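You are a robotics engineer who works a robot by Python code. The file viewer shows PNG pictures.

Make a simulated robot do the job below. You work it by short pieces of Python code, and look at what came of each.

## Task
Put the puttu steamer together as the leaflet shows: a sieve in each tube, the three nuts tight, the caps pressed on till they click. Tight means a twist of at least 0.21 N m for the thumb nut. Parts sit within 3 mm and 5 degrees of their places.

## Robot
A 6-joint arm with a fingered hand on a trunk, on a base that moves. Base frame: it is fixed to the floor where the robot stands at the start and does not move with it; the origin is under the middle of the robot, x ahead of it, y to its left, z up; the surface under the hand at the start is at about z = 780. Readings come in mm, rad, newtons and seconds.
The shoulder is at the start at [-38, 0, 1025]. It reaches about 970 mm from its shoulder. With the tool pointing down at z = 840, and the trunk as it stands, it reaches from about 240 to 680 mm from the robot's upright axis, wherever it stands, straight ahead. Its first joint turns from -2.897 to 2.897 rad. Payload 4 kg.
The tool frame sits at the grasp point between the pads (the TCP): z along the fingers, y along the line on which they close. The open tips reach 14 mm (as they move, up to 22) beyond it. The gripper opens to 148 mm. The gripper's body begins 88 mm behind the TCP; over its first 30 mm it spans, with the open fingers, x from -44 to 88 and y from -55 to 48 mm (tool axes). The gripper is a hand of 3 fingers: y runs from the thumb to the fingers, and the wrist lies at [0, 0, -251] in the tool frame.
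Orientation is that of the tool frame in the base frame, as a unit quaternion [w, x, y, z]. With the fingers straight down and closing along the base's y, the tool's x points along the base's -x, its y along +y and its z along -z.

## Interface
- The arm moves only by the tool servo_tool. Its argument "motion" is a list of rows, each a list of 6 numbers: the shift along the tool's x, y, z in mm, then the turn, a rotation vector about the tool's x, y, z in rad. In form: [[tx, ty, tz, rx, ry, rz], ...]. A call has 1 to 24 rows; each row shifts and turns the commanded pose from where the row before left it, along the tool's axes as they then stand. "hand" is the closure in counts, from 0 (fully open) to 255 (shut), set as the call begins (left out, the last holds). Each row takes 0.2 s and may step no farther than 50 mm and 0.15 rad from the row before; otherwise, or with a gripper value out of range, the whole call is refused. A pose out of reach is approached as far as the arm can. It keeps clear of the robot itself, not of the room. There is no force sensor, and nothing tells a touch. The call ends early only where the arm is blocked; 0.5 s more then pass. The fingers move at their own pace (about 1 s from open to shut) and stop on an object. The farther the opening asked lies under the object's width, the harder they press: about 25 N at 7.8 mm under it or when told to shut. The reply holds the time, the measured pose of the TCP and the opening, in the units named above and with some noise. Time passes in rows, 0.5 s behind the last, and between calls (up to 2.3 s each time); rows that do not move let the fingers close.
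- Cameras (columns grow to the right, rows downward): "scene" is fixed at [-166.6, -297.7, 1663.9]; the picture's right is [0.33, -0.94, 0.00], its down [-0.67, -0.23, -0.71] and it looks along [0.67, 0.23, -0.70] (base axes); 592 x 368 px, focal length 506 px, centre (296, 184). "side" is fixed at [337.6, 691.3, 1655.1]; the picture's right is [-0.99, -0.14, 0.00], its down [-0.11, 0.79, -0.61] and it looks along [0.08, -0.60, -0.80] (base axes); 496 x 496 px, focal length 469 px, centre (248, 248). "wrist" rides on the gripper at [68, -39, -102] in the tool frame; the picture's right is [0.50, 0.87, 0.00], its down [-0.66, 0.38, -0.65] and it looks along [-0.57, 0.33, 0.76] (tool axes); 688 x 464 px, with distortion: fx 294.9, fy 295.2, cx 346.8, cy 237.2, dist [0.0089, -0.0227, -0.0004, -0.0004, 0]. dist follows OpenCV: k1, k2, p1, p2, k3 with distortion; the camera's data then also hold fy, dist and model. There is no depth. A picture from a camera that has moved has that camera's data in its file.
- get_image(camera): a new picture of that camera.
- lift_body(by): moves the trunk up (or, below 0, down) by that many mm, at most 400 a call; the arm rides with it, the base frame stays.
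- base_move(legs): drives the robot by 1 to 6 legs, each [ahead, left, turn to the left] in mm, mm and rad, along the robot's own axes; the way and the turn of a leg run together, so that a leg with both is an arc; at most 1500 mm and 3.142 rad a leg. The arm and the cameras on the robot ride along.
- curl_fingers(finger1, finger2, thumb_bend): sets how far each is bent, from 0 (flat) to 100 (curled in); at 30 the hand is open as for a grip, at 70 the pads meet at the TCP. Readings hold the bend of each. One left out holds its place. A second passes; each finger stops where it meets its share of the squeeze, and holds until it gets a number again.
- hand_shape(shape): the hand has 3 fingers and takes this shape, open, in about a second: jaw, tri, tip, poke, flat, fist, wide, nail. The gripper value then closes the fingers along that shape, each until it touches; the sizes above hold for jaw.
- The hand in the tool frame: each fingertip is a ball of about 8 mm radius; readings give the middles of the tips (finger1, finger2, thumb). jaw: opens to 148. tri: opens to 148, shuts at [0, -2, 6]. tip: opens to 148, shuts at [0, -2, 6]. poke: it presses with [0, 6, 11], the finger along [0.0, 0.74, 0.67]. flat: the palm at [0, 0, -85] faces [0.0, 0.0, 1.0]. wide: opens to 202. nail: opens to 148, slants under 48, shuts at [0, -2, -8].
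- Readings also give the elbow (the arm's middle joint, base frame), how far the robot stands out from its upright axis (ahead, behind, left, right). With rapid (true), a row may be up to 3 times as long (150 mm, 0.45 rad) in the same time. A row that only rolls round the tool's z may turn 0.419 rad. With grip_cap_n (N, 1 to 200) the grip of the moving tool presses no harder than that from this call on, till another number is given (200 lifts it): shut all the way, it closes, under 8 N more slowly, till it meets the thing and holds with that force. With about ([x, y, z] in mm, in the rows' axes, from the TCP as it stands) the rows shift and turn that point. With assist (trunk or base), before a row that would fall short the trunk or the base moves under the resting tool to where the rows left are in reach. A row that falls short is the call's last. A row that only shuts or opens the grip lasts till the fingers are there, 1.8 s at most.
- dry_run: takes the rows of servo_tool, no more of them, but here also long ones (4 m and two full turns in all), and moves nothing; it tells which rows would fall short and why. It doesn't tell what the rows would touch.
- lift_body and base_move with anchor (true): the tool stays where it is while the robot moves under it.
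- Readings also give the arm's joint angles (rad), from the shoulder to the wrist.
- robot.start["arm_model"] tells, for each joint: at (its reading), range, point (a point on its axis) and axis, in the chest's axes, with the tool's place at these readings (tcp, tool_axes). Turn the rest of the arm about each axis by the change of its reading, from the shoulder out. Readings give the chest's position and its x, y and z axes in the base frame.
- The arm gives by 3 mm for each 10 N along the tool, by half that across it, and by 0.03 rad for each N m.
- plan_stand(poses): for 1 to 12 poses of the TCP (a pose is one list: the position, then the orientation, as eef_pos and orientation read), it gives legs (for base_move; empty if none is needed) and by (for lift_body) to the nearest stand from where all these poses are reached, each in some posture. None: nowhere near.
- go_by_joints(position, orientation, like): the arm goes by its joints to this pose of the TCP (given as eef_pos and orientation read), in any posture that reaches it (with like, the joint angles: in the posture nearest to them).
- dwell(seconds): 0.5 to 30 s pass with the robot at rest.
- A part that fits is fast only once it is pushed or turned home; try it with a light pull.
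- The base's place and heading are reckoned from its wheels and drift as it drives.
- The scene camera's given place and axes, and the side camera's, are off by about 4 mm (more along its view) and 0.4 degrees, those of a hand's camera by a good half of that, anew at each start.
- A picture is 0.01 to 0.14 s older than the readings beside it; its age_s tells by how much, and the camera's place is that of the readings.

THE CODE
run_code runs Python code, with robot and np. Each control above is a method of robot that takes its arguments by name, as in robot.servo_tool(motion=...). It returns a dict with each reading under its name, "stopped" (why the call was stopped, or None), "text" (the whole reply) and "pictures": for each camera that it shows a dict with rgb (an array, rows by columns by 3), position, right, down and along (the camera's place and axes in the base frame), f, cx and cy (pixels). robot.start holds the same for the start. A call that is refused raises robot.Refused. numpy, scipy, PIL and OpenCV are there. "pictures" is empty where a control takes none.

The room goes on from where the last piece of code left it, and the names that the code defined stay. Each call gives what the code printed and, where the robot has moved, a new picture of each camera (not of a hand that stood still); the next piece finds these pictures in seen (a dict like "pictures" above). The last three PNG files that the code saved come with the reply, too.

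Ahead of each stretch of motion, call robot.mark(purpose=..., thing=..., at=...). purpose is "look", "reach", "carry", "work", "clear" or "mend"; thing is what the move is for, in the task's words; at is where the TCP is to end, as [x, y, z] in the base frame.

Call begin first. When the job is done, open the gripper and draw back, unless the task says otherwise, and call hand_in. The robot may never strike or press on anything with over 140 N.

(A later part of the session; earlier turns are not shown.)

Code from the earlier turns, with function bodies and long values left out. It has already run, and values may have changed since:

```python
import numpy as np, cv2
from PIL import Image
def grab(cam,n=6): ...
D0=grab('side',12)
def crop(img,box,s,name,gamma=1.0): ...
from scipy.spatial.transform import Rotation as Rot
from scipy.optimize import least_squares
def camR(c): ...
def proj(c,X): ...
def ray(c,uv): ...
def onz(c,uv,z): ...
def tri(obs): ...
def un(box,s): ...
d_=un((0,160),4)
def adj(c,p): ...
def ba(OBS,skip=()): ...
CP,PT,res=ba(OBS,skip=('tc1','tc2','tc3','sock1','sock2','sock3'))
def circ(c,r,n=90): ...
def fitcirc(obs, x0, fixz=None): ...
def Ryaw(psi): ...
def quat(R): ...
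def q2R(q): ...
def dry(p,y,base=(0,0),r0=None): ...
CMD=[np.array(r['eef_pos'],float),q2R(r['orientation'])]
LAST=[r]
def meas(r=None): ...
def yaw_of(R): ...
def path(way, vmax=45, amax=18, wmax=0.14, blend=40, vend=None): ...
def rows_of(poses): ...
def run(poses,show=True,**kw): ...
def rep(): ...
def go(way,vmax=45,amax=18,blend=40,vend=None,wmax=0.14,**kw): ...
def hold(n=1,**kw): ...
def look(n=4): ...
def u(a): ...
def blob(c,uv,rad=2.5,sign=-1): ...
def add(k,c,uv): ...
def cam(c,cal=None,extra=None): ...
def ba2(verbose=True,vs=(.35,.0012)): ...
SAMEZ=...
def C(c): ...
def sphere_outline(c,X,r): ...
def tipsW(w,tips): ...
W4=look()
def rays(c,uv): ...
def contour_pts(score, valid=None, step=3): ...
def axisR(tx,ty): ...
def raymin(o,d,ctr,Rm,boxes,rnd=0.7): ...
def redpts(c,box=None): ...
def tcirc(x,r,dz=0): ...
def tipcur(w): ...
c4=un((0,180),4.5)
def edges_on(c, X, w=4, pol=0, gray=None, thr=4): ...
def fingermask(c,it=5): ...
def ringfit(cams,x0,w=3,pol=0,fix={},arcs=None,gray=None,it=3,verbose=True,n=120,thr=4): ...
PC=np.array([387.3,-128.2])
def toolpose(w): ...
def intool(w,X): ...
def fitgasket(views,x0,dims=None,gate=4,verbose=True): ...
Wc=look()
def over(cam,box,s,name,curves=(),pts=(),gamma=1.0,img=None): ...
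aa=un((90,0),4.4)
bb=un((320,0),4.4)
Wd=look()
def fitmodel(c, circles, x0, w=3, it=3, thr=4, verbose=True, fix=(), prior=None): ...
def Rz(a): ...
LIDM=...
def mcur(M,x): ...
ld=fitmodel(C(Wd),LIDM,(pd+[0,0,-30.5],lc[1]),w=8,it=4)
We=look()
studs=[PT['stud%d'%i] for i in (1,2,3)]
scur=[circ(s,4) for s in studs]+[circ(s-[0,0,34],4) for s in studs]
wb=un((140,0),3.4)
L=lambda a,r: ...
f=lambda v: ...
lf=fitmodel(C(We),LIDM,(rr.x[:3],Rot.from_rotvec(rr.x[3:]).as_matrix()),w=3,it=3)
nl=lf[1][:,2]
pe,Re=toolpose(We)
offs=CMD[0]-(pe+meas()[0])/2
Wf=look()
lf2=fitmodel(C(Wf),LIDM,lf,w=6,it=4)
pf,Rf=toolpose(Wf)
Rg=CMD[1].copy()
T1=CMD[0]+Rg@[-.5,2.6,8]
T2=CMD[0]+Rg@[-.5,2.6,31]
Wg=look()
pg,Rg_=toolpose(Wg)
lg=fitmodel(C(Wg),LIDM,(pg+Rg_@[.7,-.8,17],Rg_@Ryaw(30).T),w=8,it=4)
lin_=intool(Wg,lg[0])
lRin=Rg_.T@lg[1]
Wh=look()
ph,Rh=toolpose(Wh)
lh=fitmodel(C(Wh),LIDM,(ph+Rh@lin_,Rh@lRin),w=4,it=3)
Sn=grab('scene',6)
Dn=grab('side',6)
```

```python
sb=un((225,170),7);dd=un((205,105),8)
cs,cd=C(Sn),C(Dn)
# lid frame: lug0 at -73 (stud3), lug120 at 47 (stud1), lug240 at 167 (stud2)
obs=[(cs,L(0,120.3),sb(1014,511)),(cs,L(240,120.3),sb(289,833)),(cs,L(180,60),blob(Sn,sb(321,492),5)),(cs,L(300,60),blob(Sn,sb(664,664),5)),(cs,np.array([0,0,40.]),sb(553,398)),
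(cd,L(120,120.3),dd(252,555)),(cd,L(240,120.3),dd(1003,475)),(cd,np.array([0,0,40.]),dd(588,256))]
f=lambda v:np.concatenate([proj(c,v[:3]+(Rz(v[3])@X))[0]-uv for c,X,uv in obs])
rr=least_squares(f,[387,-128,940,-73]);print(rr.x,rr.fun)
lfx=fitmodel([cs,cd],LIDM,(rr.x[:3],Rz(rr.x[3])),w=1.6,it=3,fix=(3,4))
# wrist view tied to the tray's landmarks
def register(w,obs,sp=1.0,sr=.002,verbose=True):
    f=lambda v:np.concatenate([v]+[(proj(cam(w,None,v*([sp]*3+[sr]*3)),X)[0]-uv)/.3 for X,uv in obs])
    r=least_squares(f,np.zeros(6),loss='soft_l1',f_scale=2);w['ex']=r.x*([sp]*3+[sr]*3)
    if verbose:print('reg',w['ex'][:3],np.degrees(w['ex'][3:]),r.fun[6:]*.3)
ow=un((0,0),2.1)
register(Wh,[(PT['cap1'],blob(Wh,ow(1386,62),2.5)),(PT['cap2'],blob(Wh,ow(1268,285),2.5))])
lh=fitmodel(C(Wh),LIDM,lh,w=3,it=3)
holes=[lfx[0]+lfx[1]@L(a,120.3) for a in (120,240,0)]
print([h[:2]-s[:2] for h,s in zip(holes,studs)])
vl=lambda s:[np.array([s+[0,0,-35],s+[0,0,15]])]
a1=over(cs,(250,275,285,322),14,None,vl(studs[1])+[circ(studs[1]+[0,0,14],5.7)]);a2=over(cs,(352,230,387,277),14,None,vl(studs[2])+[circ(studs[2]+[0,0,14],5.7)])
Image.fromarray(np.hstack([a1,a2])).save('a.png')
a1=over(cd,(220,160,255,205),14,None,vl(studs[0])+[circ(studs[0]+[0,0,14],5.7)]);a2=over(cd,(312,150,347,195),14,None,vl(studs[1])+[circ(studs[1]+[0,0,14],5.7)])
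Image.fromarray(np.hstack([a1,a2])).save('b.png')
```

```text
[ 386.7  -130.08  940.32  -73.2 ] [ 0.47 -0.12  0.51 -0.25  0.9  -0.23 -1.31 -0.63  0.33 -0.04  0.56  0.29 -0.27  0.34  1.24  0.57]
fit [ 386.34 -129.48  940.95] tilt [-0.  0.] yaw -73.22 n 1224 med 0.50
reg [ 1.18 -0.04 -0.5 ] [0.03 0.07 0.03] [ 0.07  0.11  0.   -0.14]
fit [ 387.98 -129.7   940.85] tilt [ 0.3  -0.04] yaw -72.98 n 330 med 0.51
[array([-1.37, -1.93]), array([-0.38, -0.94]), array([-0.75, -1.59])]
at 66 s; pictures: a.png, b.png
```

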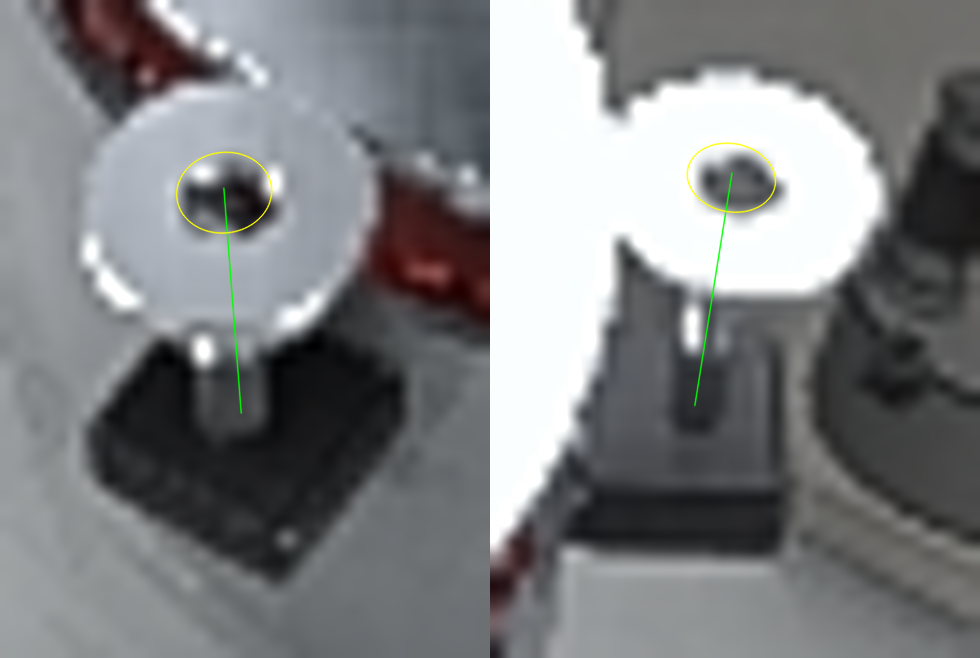

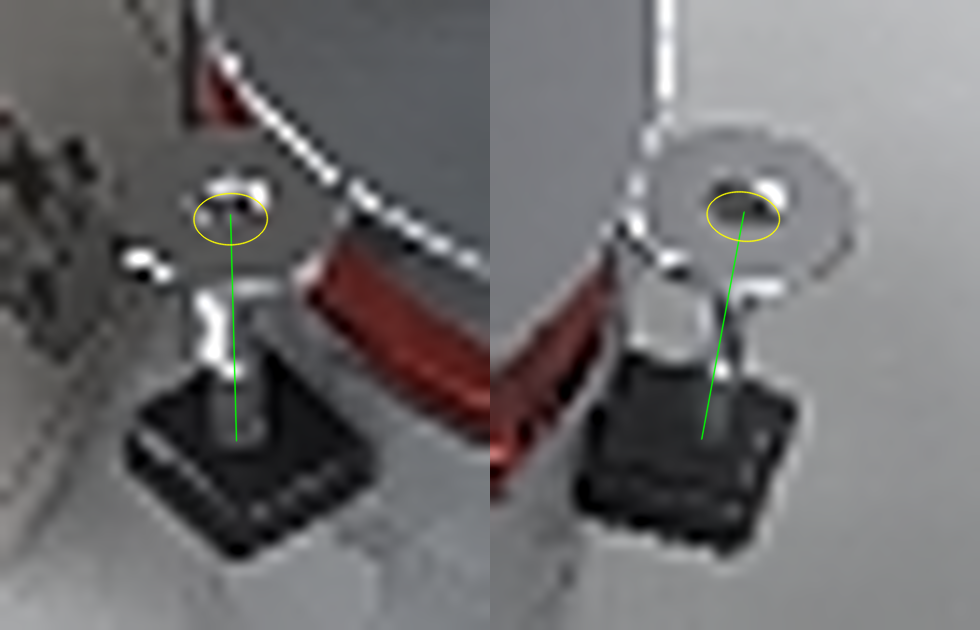

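```python
T=CMD[0]+[0.5,1.7,0]
go([(T+[0,0,-5],-43.1),(T+[0,0,-17],-43.1)],vmax=4,amax=3,blend=2)
Wi=look();pi_,Ri=toolpose(Wi)
li=fitmodel(C(Wi),LIDM,(pi_+Ri@lin_,Ri@lRin),w=4,it=3);print(intool(Wi,li[0]))
Sn=grab('scene',6);Sn['name']='scene';Dn=grab('side',6);Dn['name']='side';cs,cd=C(Sn),C(Dn)
a1=over(cs,(250,275,285,322),10,None);a2=over(cs,(352,230,387,277),10,None);a3_=over(cd,(220,160,255,207),10,None);a4_=over(cd,(312,150,347,197),10,None)
Image.fromarray(np.hstack([a1,a2,a3_,a4_])).save('a.png')
```

```text
t 67.0 pos [ 387.8 -127.2  941.4] err [-1.2 -0.9  0.4] rot err deg [-0.08 -0.21  0.18] yaw -42.9 w 61.8 tips [[32.9, 19.0, 5.6], [-34.3, 19.1, 5.4], [-0.2, -39.2, 4.8]] j [0.459, 0.302, 0.0, 2.173, 0.098, 0.559, -1.358]
fit [ 388.93 -128.75  923.08] tilt [ 0.22 -0.02] yaw -73.23 n 337 med 0.49
[-0.3  -0.88 17.13]
at 67 s; pictures: scene, wrist, side, a.png
```

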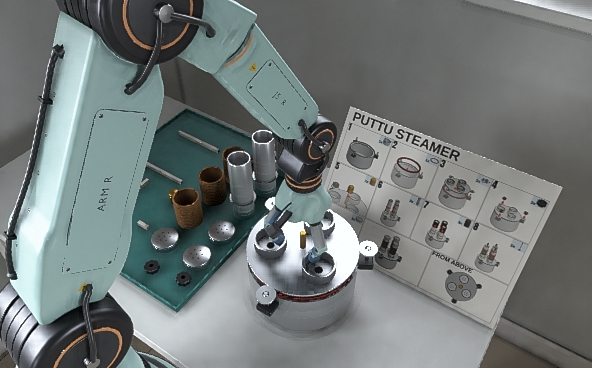

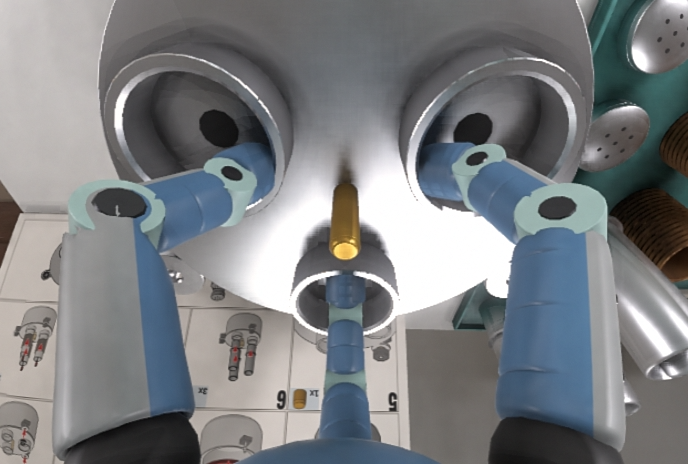

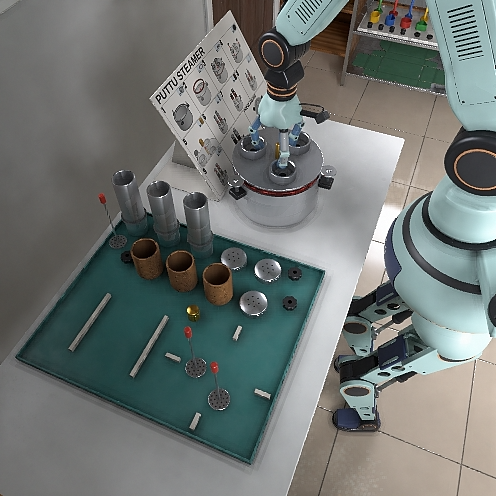

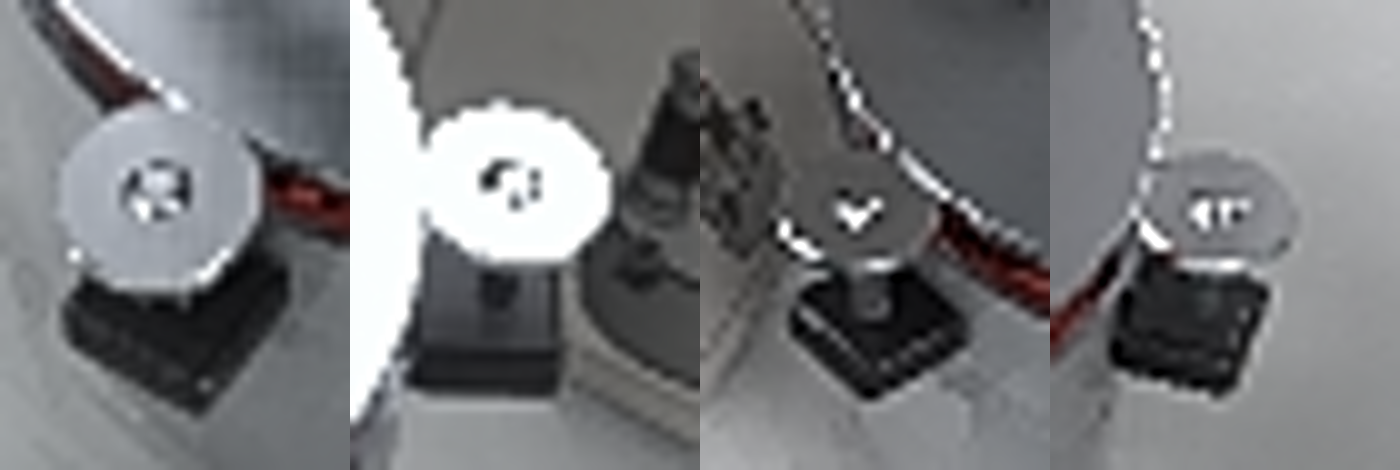

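```python
go([(CMD[0]+[0,0,-16.5],-43.1)],vmax=4,amax=3)
Wj=look();pj,Rj=toolpose(Wj)
lj=fitmodel(C(Wj),LIDM,(pj+Rj@lin_,Rj@lRin),w=4,it=3);print(intool(Wj,lj[0]),pj)
```

```text
t 68.7 pos [ 388.1 -127.3  926.2] err [-0.9 -1.   1.7] rot err deg [-0.04 -0.11  0.18] yaw -42.9 w 61.8 tips [[32.9, 19.0, 5.6], [-33.4, 19.2, 5.1], [-0.2, -39.2, 4.8]] j [0.456, 0.337, 0.0, 2.178, 0.103, 0.52, -1.363]
fit [ 387.24 -127.41  908.95] tilt [0.28 0.32] yaw -73.24 n 340 med 0.49
[-0.15 -0.86 16.86] [ 387.72 -126.65  925.81]
at 69 s; pictures: scene, wrist, side
```

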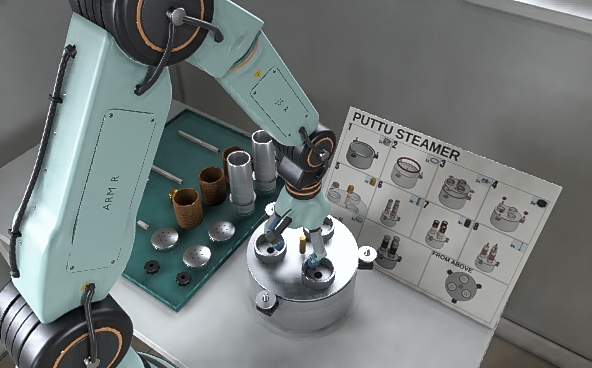

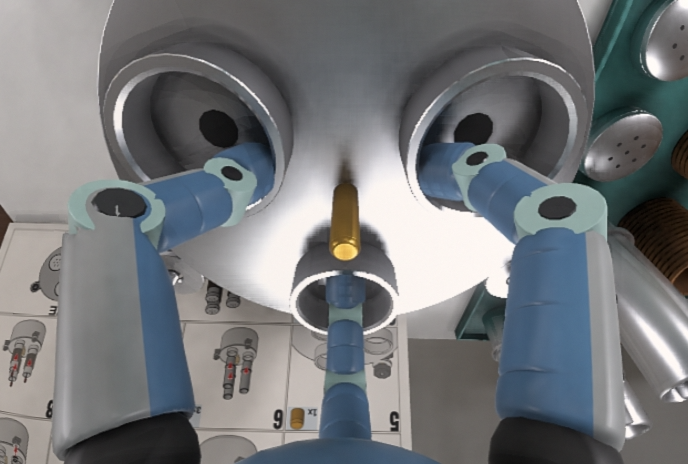

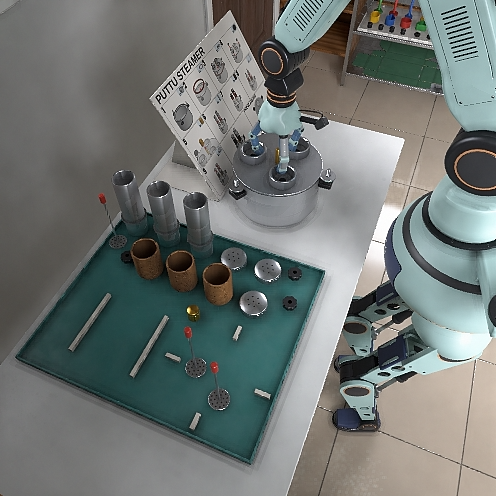

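```python
ZL=909.0
NA=PT['nutA'].copy()
def chk(poses):
    for i in range(0,1):
        t=robot.dry_run(motion=rows_of(poses[::max(1,int(np.ceil(len(poses)/23)))][:23]+[poses[-1]]))['text'].split('\n')[0];print(t[:260])
    return t.startswith('every')
robot.mark(purpose='clear',thing='lid',at=[388,-128,985])
hold(1,hand=112)
go([(CMD[0]+[0,0,38],-43.1)],vmax=24,amax=12,vend=20,show=False)
robot.mark(purpose='reach',thing='thumb nut',at=[float(NA[0]),float(NA[1]),808])
ps=path([([388,-115,990],-35),([NA[0]+12,NA[1]-10,945],40),([NA[0]+1,NA[1],850],45)],blend=45)
if chk(ps):
    run(ps,hand=168)
    Wk=look();over(C(Wk),(150,0,550,300),3.5,'a.png',[circ(NA,15.5)],list(PT.values()),gamma=.7)
```

```text
t 69.8 pos [ 388.1 -127.3  924.2] err [-0.9 -1.  -0.3] rot err deg [-0.11  0.04  0.28] yaw -42.8 w 82.7 tips [[43.0, 25.4, 6.5], [-42.5, 24.1, 5.5], [-0.7, -49.6, 5.9]] j [0.457, 0.339, 0.0, 2.18, 0.106, 0.515, -1.368]
every row is in reach
t 74.2 pos [320.6 104.8 849.3] err [-1.21 -0.27 -0.7 ] rot err deg [ 0.3  -0.12 -0.08] yaw 44.9 w 49.8 tips [[27.8, 16.2, 6.7], [-28.2, 15.7, 7.0], [-0.5, -33.0, 5.9]] j [-0.188, 0.417, 0.0, 2.498, -0.187, 0.11, -1.979]
at 74 s; pictures: scene, wrist, side, a.png
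```

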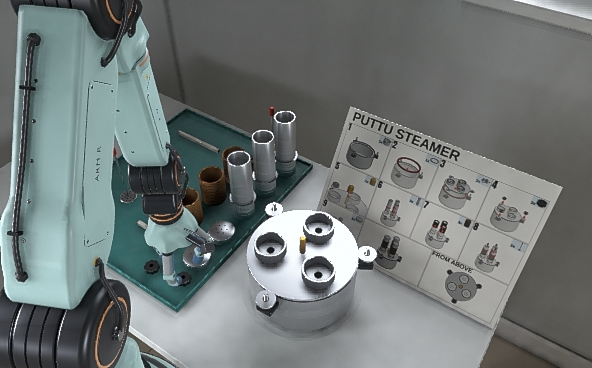

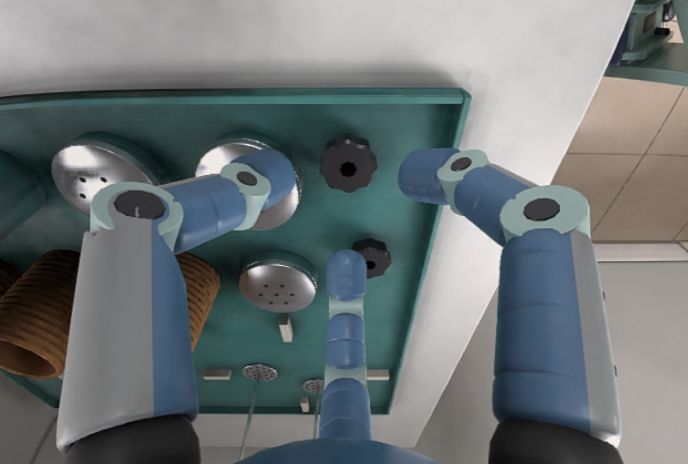

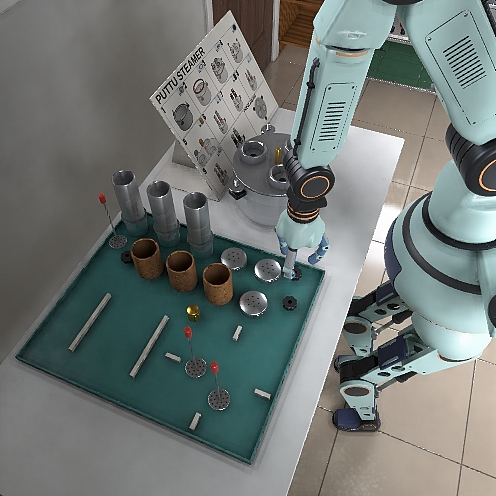

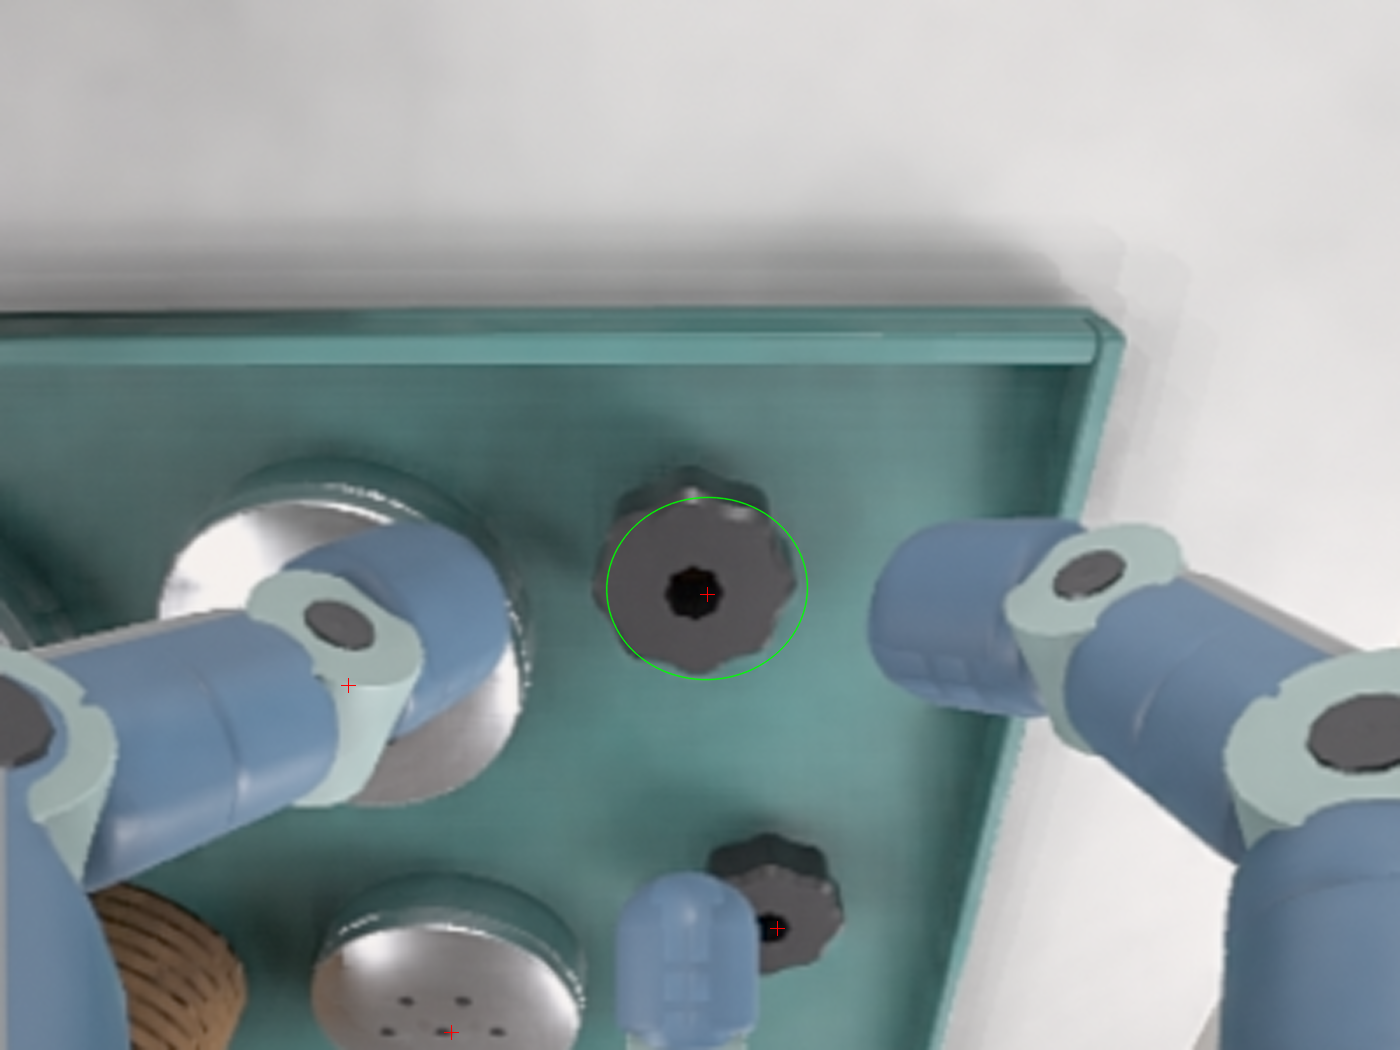

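```python
ka=un((150,0),3.5)
add('nutA',Wk,ka(693,593));add('cap3',Wk,blob(Wk,ka(444,1031),2.5))
add('cap1',Wh,blob(Wh,ow(1386,62),2.5));add('cap2',Wh,blob(Wh,ow(1268,285),2.5))
add('stud3',We,un((0,0),7)(710,270));add('stud2',We,un((488,0),7)(712,254));add('nutA',We,wb(1329,729))
add('lug1',Wc,aa(247,135));add('lug3',Wc,bb(1018,135));add('vent',Wc,aa(1136,762))
add('nutC',Wd,blob(Wd,ow(257,544),5));add('nutC',D0,d_(508,382));PT['nutC']=np.array([697,112,807.5])
add('disc1',Wf,ow(941,691));add('disc2',Wf,ow(1022,711));add('sl1',Wf,ow(893,665))
# the studs' far views are blurred by glare: keep them but the close ones rule
SAMEZ[0].append('nutC')
Wh.pop('ex',None)
ba2(vs=(.6,.0015))
```

```text
scene [ 6.15  2.28 -3.3 ] [0.04 0.24 0.32]
side [-4.01  3.43 -1.5 ] [ 0.21 -0.04 -0.  ]
wrist [0.3  0.41 1.66] [-0.15  0.08 -0.12]
wrist sd [0.47 1.21 1.48] [0.06 0.07 0.06]
base [ 0.39 -1.09] 0.014462131955010135 rms px 0.20014305536941915
view [-0.07  0.23 -0.28] [-0.07  0.03  0.02]
view [-0.19 -0.36 -0.  ] [ 0.04 -0.01 -0.08]
view [0.   0.29 0.91] [-0.03 -0.01 -0.06]
view [ 0.44  0.03 -0.  ] [-0.    0.02  0.01]
view [ 0.23 -0.34  0.38] [-0.01  0.07 -0.03]
view [-0.35  0.75 -0.59] [-0.03 -0.04 -0.03]
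view [ 0.48  0.14 -0.3 ] [0.01 0.06 0.04]
view [ 0.26 -0.19 -0.01] [ 0.01 -0.02  0.09]
view [-0.39  0.18 -0.02] [ 0.01 -0.03 -0.02]
view [-0.21 -0.45  0.21] [ 0.01 -0.03  0.01]
view [-0.14 -0.14 -0.09] [ 0.01 -0.02  0.01]
nutA [321.6  105.24 806.16] [0.45 0.46 1.89] maxres 0.34
nutB [326.02 181.6  806.28] [0.46 0.49 1.89] maxres 0.42
cap1 [381.5  104.88 809.1 ] [0.45 0.48 1.89] maxres 0.28
cap2 [460.95  84.   809.12] [0.46 0.47 1.9 ] maxres 0.33
cap3 [401.49 192.73 809.15] [0.46 0.48 1.89] maxres 0.16
tube1 [537.91  63.04 958.36] [0.59 0.49 1.92] maxres 0.22
tube2 [620.67  41.28 958.35] [0.67 0.54 1.92] maxres 0.25
tube3 [702.21  19.42 958.37] [0.75 0.59 1.92] maxres 0.15
sl1 [478.62 172.08 864.11] [0.47 0.48 1.9 ] maxres 0.32
sl2 [559.93 150.02 864.17] [0.59 0.56 1.91] maxres 0.26
sl3 [641.64 129.18 864.18] [0.65 0.6  1.91] maxres 0.25
lug1 [579.63 206.56 803.02] [0.55 0.57 1.97] maxres 1.01
lug2 [783.22 260.76 803.03] [0.86 0.74 1.98] maxres 0.43
lug3 [633.07 408.88 803.03] [0.66 0.68 1.97] maxres 0.14
stud1 [470.67 -39.79 925.29] [0.55 0.46 1.89] maxres 0.79
stud2 [ 270.25 -100.68  925.24] [0.5  0.49 1.89] maxres 0.81
stud3 [ 422.35 -244.26  925.29] [0.68 0.63 1.9 ] maxres 0.43
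knob1 [493.48 343.83 947.66] [0.69 0.69 1.91] maxres 0.55
knob2 [437.89 399.65 947.64] [0.7  0.77 1.91] maxres 0.05
knob3 [738.69  66.34 947.65] [0.82 0.66 1.91] maxres 0.14
disc1 [492.92 344.92 793.24] [0.61 0.56 1.96] maxres 0.48
disc2 [437.29 399.59 793.2 ] [0.6  0.58 1.96] maxres 0.40
weight [520.98 234.24 816.34] [0.65 0.6  2.06] maxres 0.23
vent [665.21 291.99 842.12] [0.74 0.58 2.09] maxres 0.15
nutC [699.36 112.03 806.22] [0.75 0.89 1.89] maxres 0.12
at 74 s; pictures: none, as the robot has not moved
```

```python
for w,x0 in ((Wd,ld),(Wg,lg),(Wi,li),(Wj,lj)):
    x=fitmodel(C(w),LIDM,x0,w=4,it=3,verbose=False);print(intool(w,x[0]),x[0])
ZL=907.8
studs=[PT['stud%d'%i] for i in (1,2,3)];ZN=806.2
c=C(Wk);X=onz(c,ka(693,593),ZN);print(X,intool(Wk,X),toolpose(Wk)[0])
lob=[onz(c,ka(*p),ZN) for p in [(795,582),(592,585),(694,675),(765,650),(625,648),(694,497),(768,522),(620,522)]]
print([(round(float(np.linalg.norm(l-X)),1),round(float(np.degrees(np.arctan2(*(l-X)[1::-1]))),0)) for l in lob])
T=CMD[0]+np.r_[X[:2],ZN]-toolpose(Wk)[0]
ps=path([(T+[0,0,18],45),(T,45)],vmax=14,amax=8);chk(ps)
c=C(W4);Xb=onz(c,c4(348,300),ZN)
over(c,(30,195,135,280),10,'a.png',[circ(Xb,15.5),circ(Xb-[0,0,11],15.5),circ(Xb-[0,0,16],9),circ(Xb,4.2)],gamma=.6);
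```

```text
[ 0.98 -0.33 30.1 ] [665.26 291.46 827.53]
[ 0.13  0.13 18.06] [429.14 -96.3  937.91]
[-0.02 -0.05 17.94] [ 389.29 -127.95  922.26]
[ 0.11 -0.06 17.7 ] [ 387.6  -126.65  908.1 ]
[321.63 105.19 806.2 ] [-0.12  1.44 43.83] [322.55 104.03 850.03]
[(15.8, 172.0), (15.7, -20.0), (14.9, 76.0), (15.5, 124.0), (14.7, 27.0), (15.4, -105.0), (16.0, -148.0), (15.8, -62.0)]
would fall short: row 4 (row 4: the arm can't take that pose from this posture; short by 7.0 mm and 0.0 rad; another posture of the arm reaches the last pose; with assist the robot looks for a place from which the rows are in reach)
at 74 s; pictures: scene, wrist, side, a.png
```

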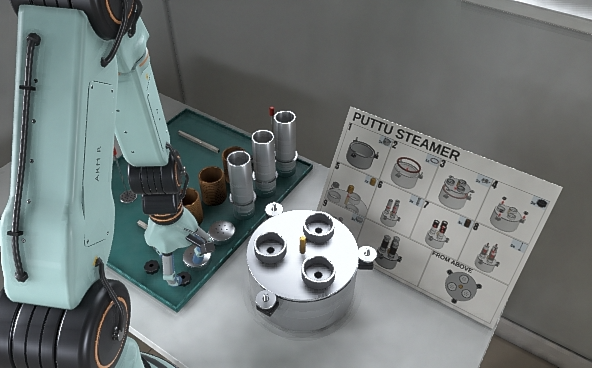

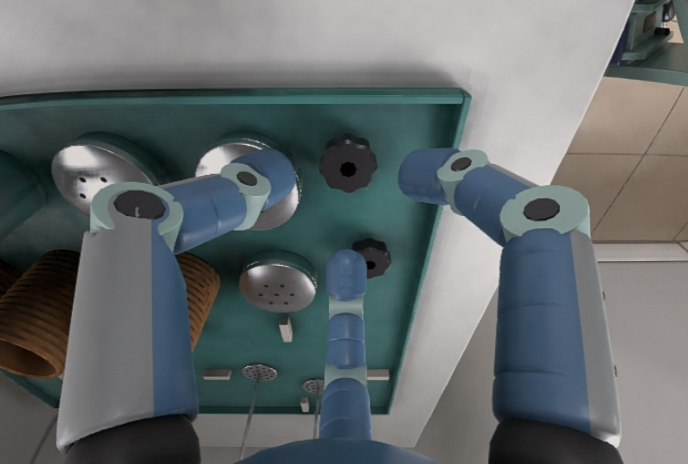

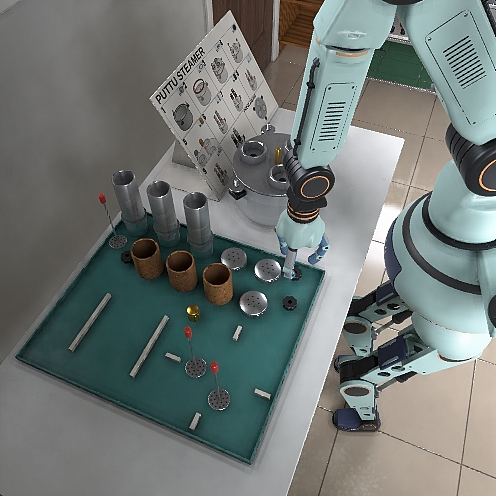

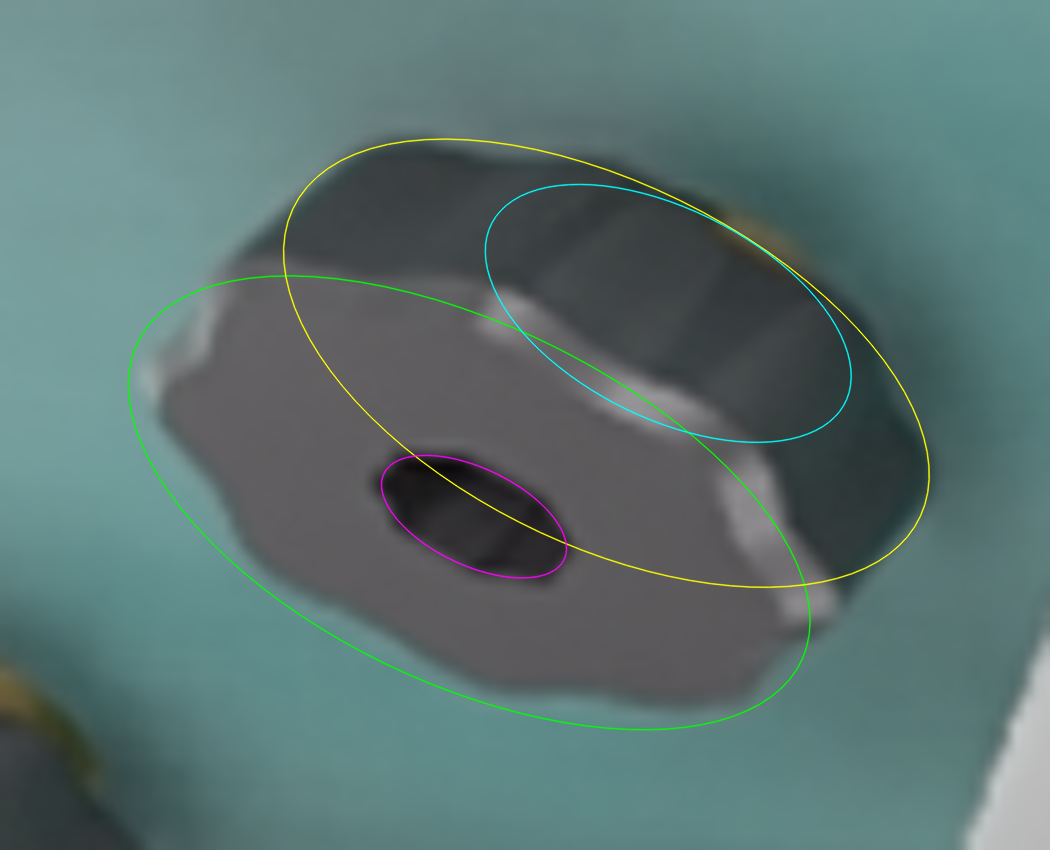

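```python
def lean(psi,deg,az):
    # tip leans toward azimuth az
    return Rot.from_rotvec(np.radians(deg)*np.r_[u(az-90),0]).as_matrix()@Ryaw(psi)
print(lean(45,10,190)[:,2])
for dg in (.6,1,1.5,2):
    for az in (190,150,230):
        Rl=lean(45,dg,az);print(dg,az,end=' ');chk(path([(T+[0,0,18],Rl),(T+[0,0,-1],Rl)],vmax=14,amax=8))
```

```text
[-0.17 -0.03 -0.98]
0.6 190 every row is in reach
0.6 150 would fall short: row 5 (row 5: the arm can't take that pose from this posture; short by 4.0 mm and 0.0 rad; another posture of the arm reaches the last pose; with assist the robot looks for a place from which the rows are in reach)
0.6 230 would fall short: row 4 (row 4: the arm can't take that pose from this posture; short by 6.0 mm and 0.0 rad; another posture of the arm reaches the last pose; with assist the robot looks for a place from which the rows are in reach)
1 190 every row is in reach
1 150 every row is in reach
1 230 every row is in reach
1.5 190 every row is in reach
1.5 150 every row is in reach
1.5 230 every row is in reach
2 190 every row is in reach
2 150 every row is in reach
2 230 every row is in reach
at 74 s; pictures: scene, wrist, side
```

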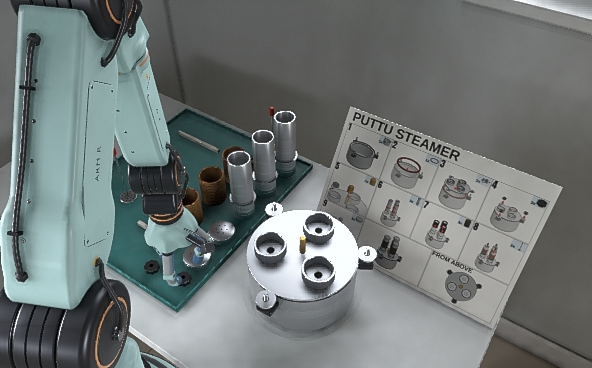

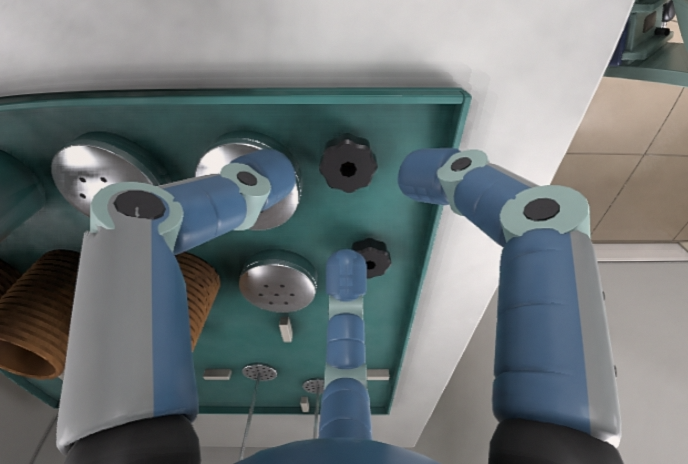

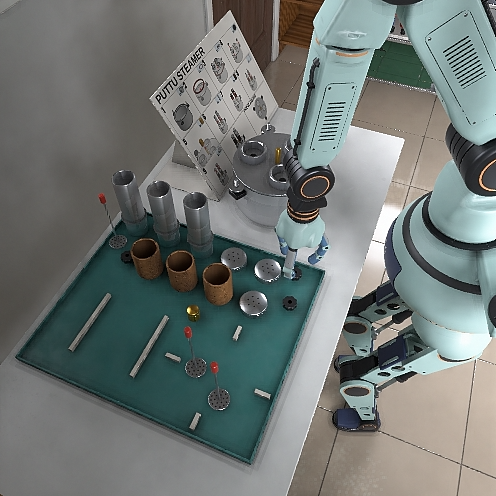

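```python
Rl=lean(45,1.1,190)
T=CMD[0]+np.r_[X[:2],ZN+.3]-(toolpose(Wk)[0]*.6+meas()[0]*.4)
go([(T+[0,0,18],Rl),(T,Rl)],vmax=14,amax=8)
hold(1,hand=255,grip_cap_n=14)
robot.mark(purpose='carry',thing='thumb nut',at=[float(studs[1][0]),float(studs[1][1]),935])
go([(T+[0,0,20],Rl)],vmax=10,amax=6)
Wl=look();Wl['tips']=LAST[0]['fingertips'];pl,Rl_=toolpose(Wl)
over(C(Wl),(280,150,415,270),9,'a.png',[pl+circ([0,0,0],15.5)@Rl_.T,pl+circ([0,0,0],4.5)@Rl_.T],gamma=.6);
```

```text
t 75.5 pos [320.6 105.3 808. ] err [-1.07 -0.62  1.24] rot err deg [ 0.28  0.19 -0.19] yaw 44.8 w 49.8 tips [[27.8, 16.2, 6.7], [-28.2, 15.7, 7.0], [-0.5, -33.0, 5.9]] j [-0.19, 0.564, 0.0, 2.456, -0.552, 0.033, -1.613]
t 77.2 pos [320.6 105.3 808.1] err [-1.07 -0.62  1.34] rot err deg [ 0.28  0.19 -0.19] yaw 44.8 w 27.1 tips [[16.8, 9.4, 5.5], [-19.0, 10.0, 4.2], [-0.8, -20.0, 4.9]] j [-0.19, 0.564, 0.0, 2.456, -0.55, 0.033, -1.613]
t 78.4 pos [321.1 105.4 828.7] err [-0.57 -0.52  1.94] rot err deg [ 0.28  0.19 -0.19] yaw 44.8 w 27.1 tips [[16.8, 9.4, 5.5], [-19.0, 10.0, 4.2], [-0.8, -20.0, 4.9]] j [-0.19, 0.494, 0.0, 2.471, -0.211, 0.082, -1.953]
at 78 s; pictures: scene, wrist, side, a.png
```

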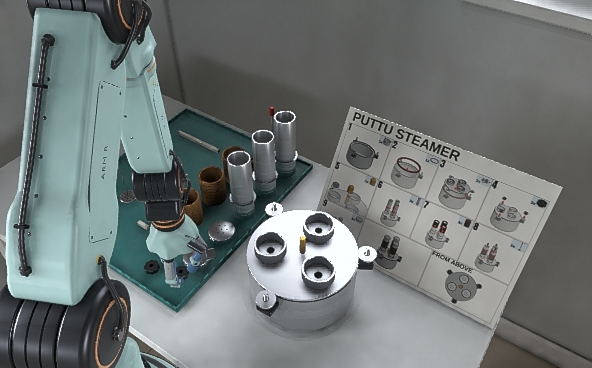

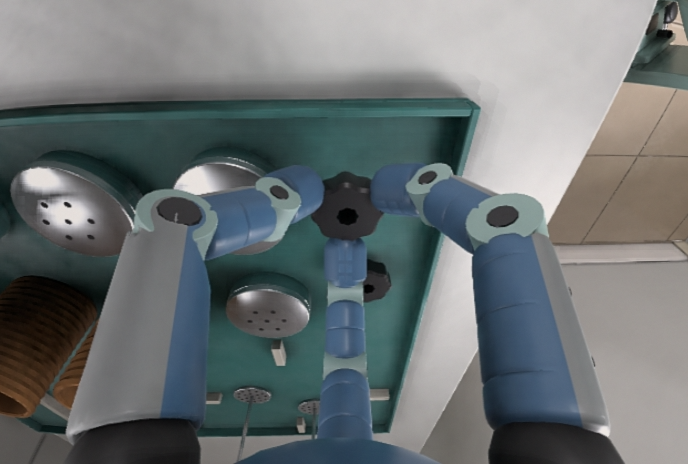

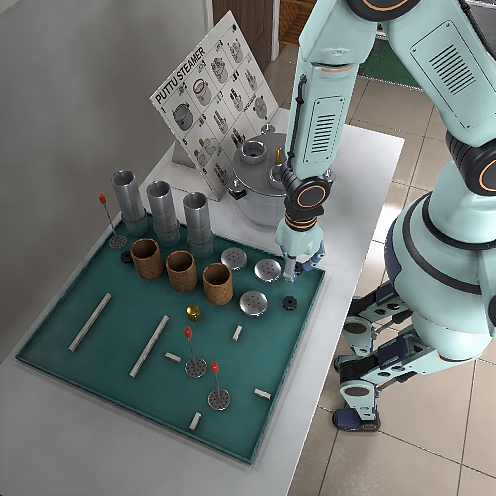

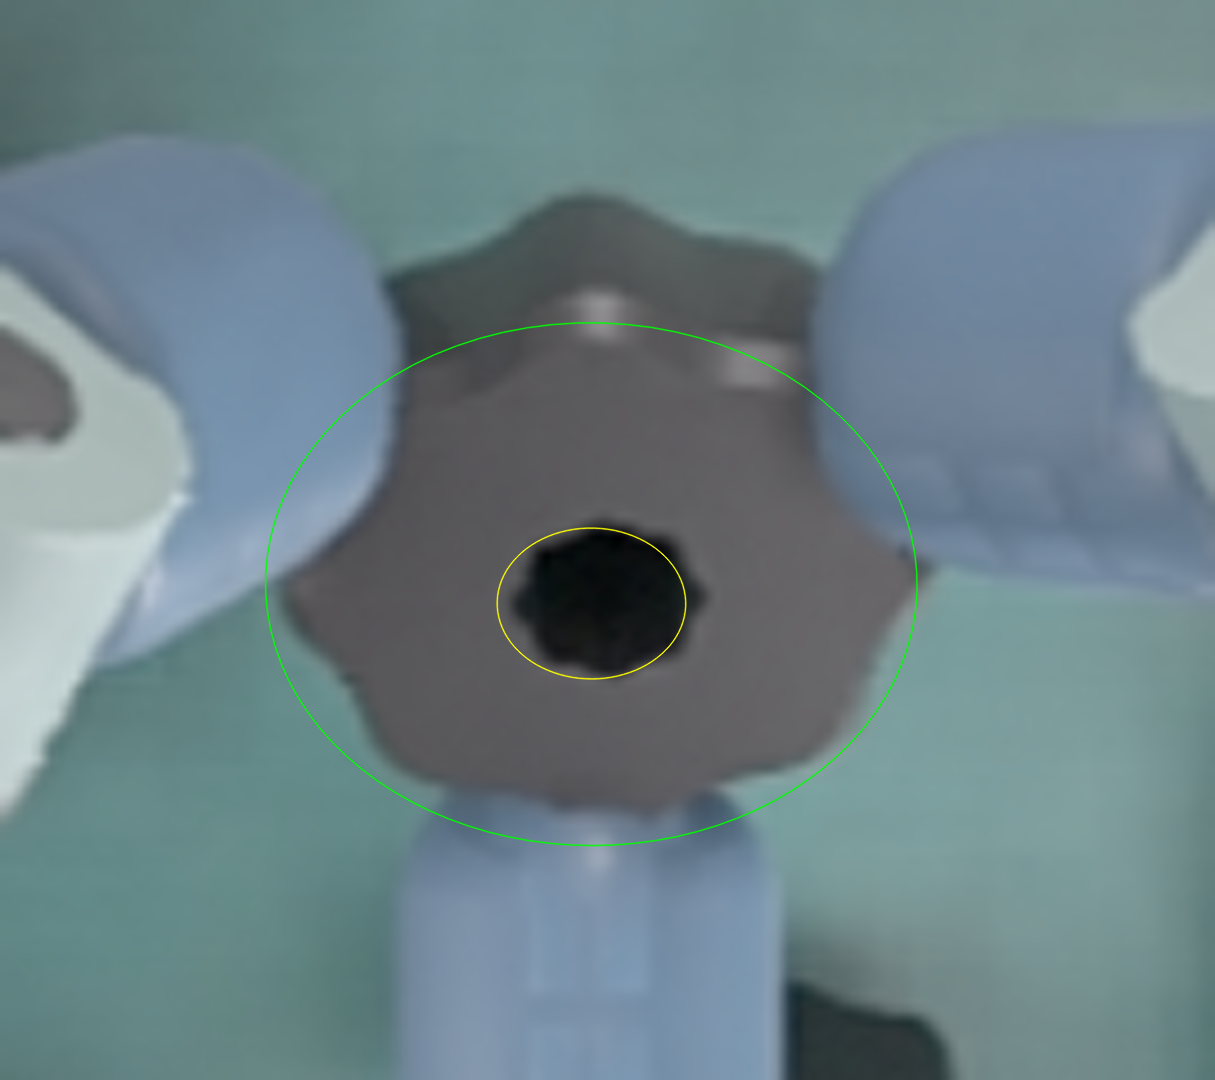

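```python
s2=studs[1]
ps=path([([324,102,930],lean(42,.5,190)),([305,-20,985],37),([s2[0]+1,s2[1]+.5,985],35),([s2[0]+1,s2[1]+.5,968],35)],vmax=36,amax=12,blend=40)
if chk(ps):
    run(ps)
    Wm=look();pm,Rm=toolpose(Wm);print(LAST[0]['joints allow a turn about the tool\'s z of'])
    over(C(Wm),(270,110,425,270),8,'a.png',[pm+circ([0,0,2],15.5)@Rm.T,pm+circ([0,0,2],4.5)@Rm.T,circ(s2,3),circ([*s2[:2],ZL],17.6)],[s2],gamma=.7);
```

```text
every row is in reach
t 81.3 pos [ 270.2 -102.8  967.5] err [-1.05 -2.62 -0.5 ] rot err deg [0.08 0.51 0.17] yaw 35.2 w 27.1 tips [[18.4, 10.1, 6.0], [-17.4, 11.8, 4.5], [-0.9, -19.0, 4.9]] j [0.571, 0.03, 0.0, 2.506, 0.127, 0.517, -2.861]
[5.76, -0.175]
at 81 s; pictures: scene, wrist, side, a.png
```

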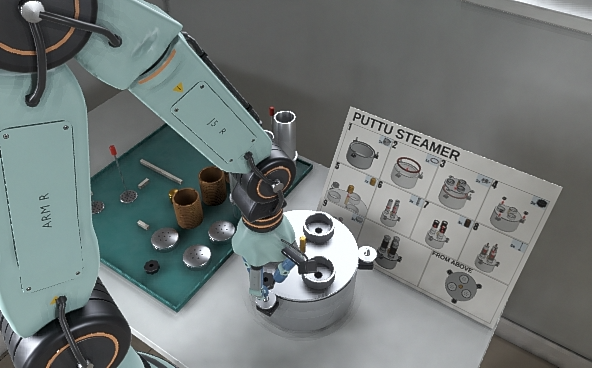

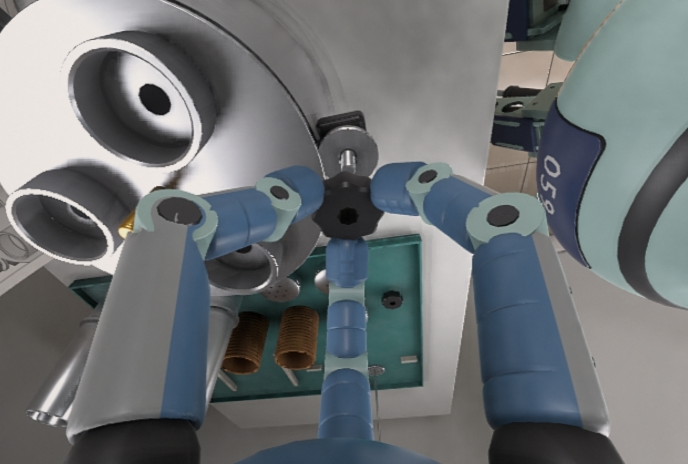

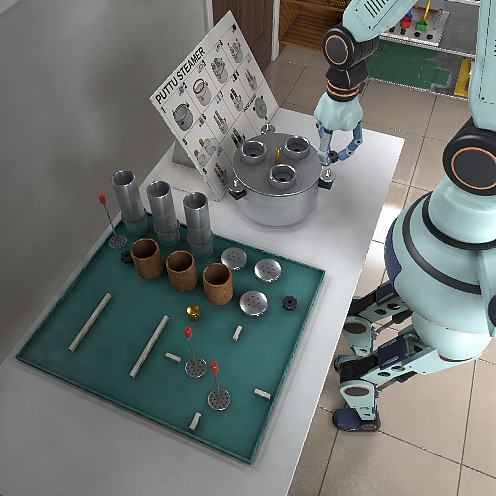

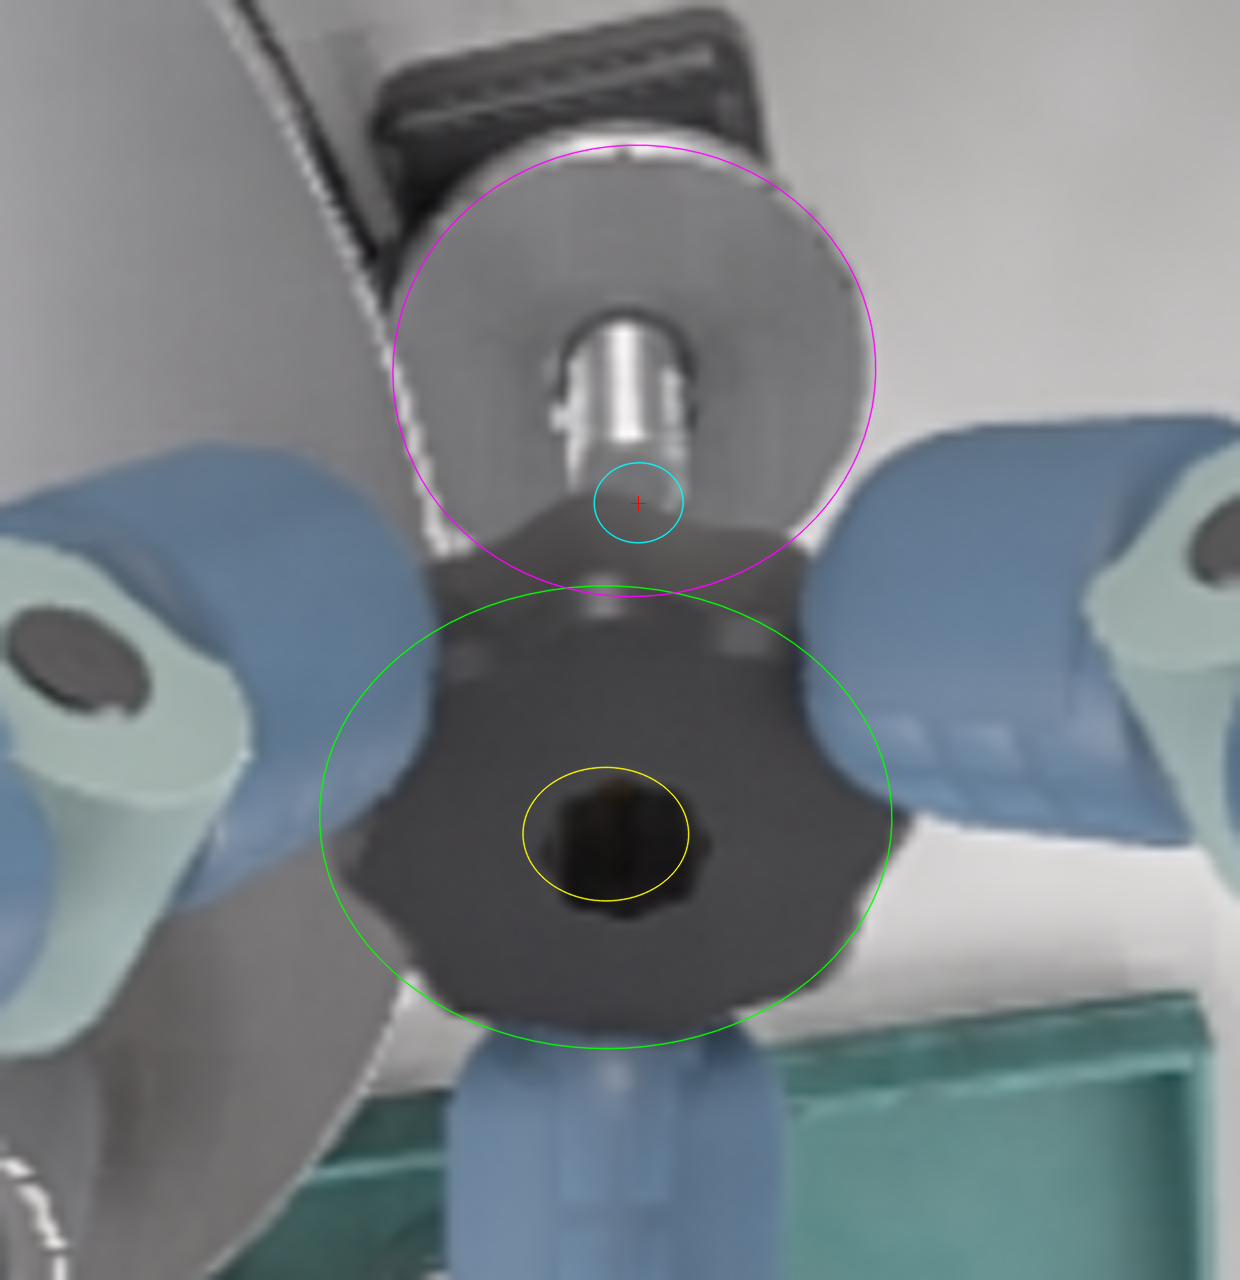

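```python
c=C(Wm);ma=un((270,110),8)
lm=fitmodel(c,LIDM,([387.6,-127.5,ZL],Rz(46.7)),w=4,it=3)
lug=lm[0]+lm[1]@L(120,120.3);print('lug',lug)
hv=u(35+30)
print('stud from chamfer',onz(c,ma(627,441),lm[0][2]+16.4)[:2]+4*hv,'hole',onz(c,ma(626,372),lm[0][2]), 'model',s2)
for z in (1,2,3,4):
    zz=pm[2]-z;a=onz(c,ma(340,875),zz);b=onz(c,ma(915,820),zz);h=onz(c,ma(627,848),zz);print(z,np.linalg.norm(a-b),h,intool(Wm,h))
over(c,(300,105,395,200),12,'a.png',[circ(lug,5.7),circ(lug,17.6),circ(lug,4),circ(lug+[0,0,16.4],4),circ(lug+[0,0,17.4],3)],gamma=.9);
```

```text
fit [ 388.4  -127.98  906.85] tilt [0.1  0.62] yaw 47.06 n 316 med 0.53
lug [ 271.16 -101.03  908.17]
stud from chamfer [ 271.14 -100.57] hole [ 270.52 -101.47  906.85] model [ 270.25 -100.68  925.24]
1 31.26064501896543 [ 270.85 -102.6   965.95] [0.48 1.07 1.01]
2 31.566037075738613 [ 271.15 -101.91  964.95] [-0.16  1.46  2.01]
3 31.871429132511796 [ 271.44 -101.23  963.95] [-0.81  1.84  3.01]
4 32.17682118928493 [ 271.74 -100.54  962.95] [-1.45  2.22  4.01]
at 81 s; pictures: a.png
```

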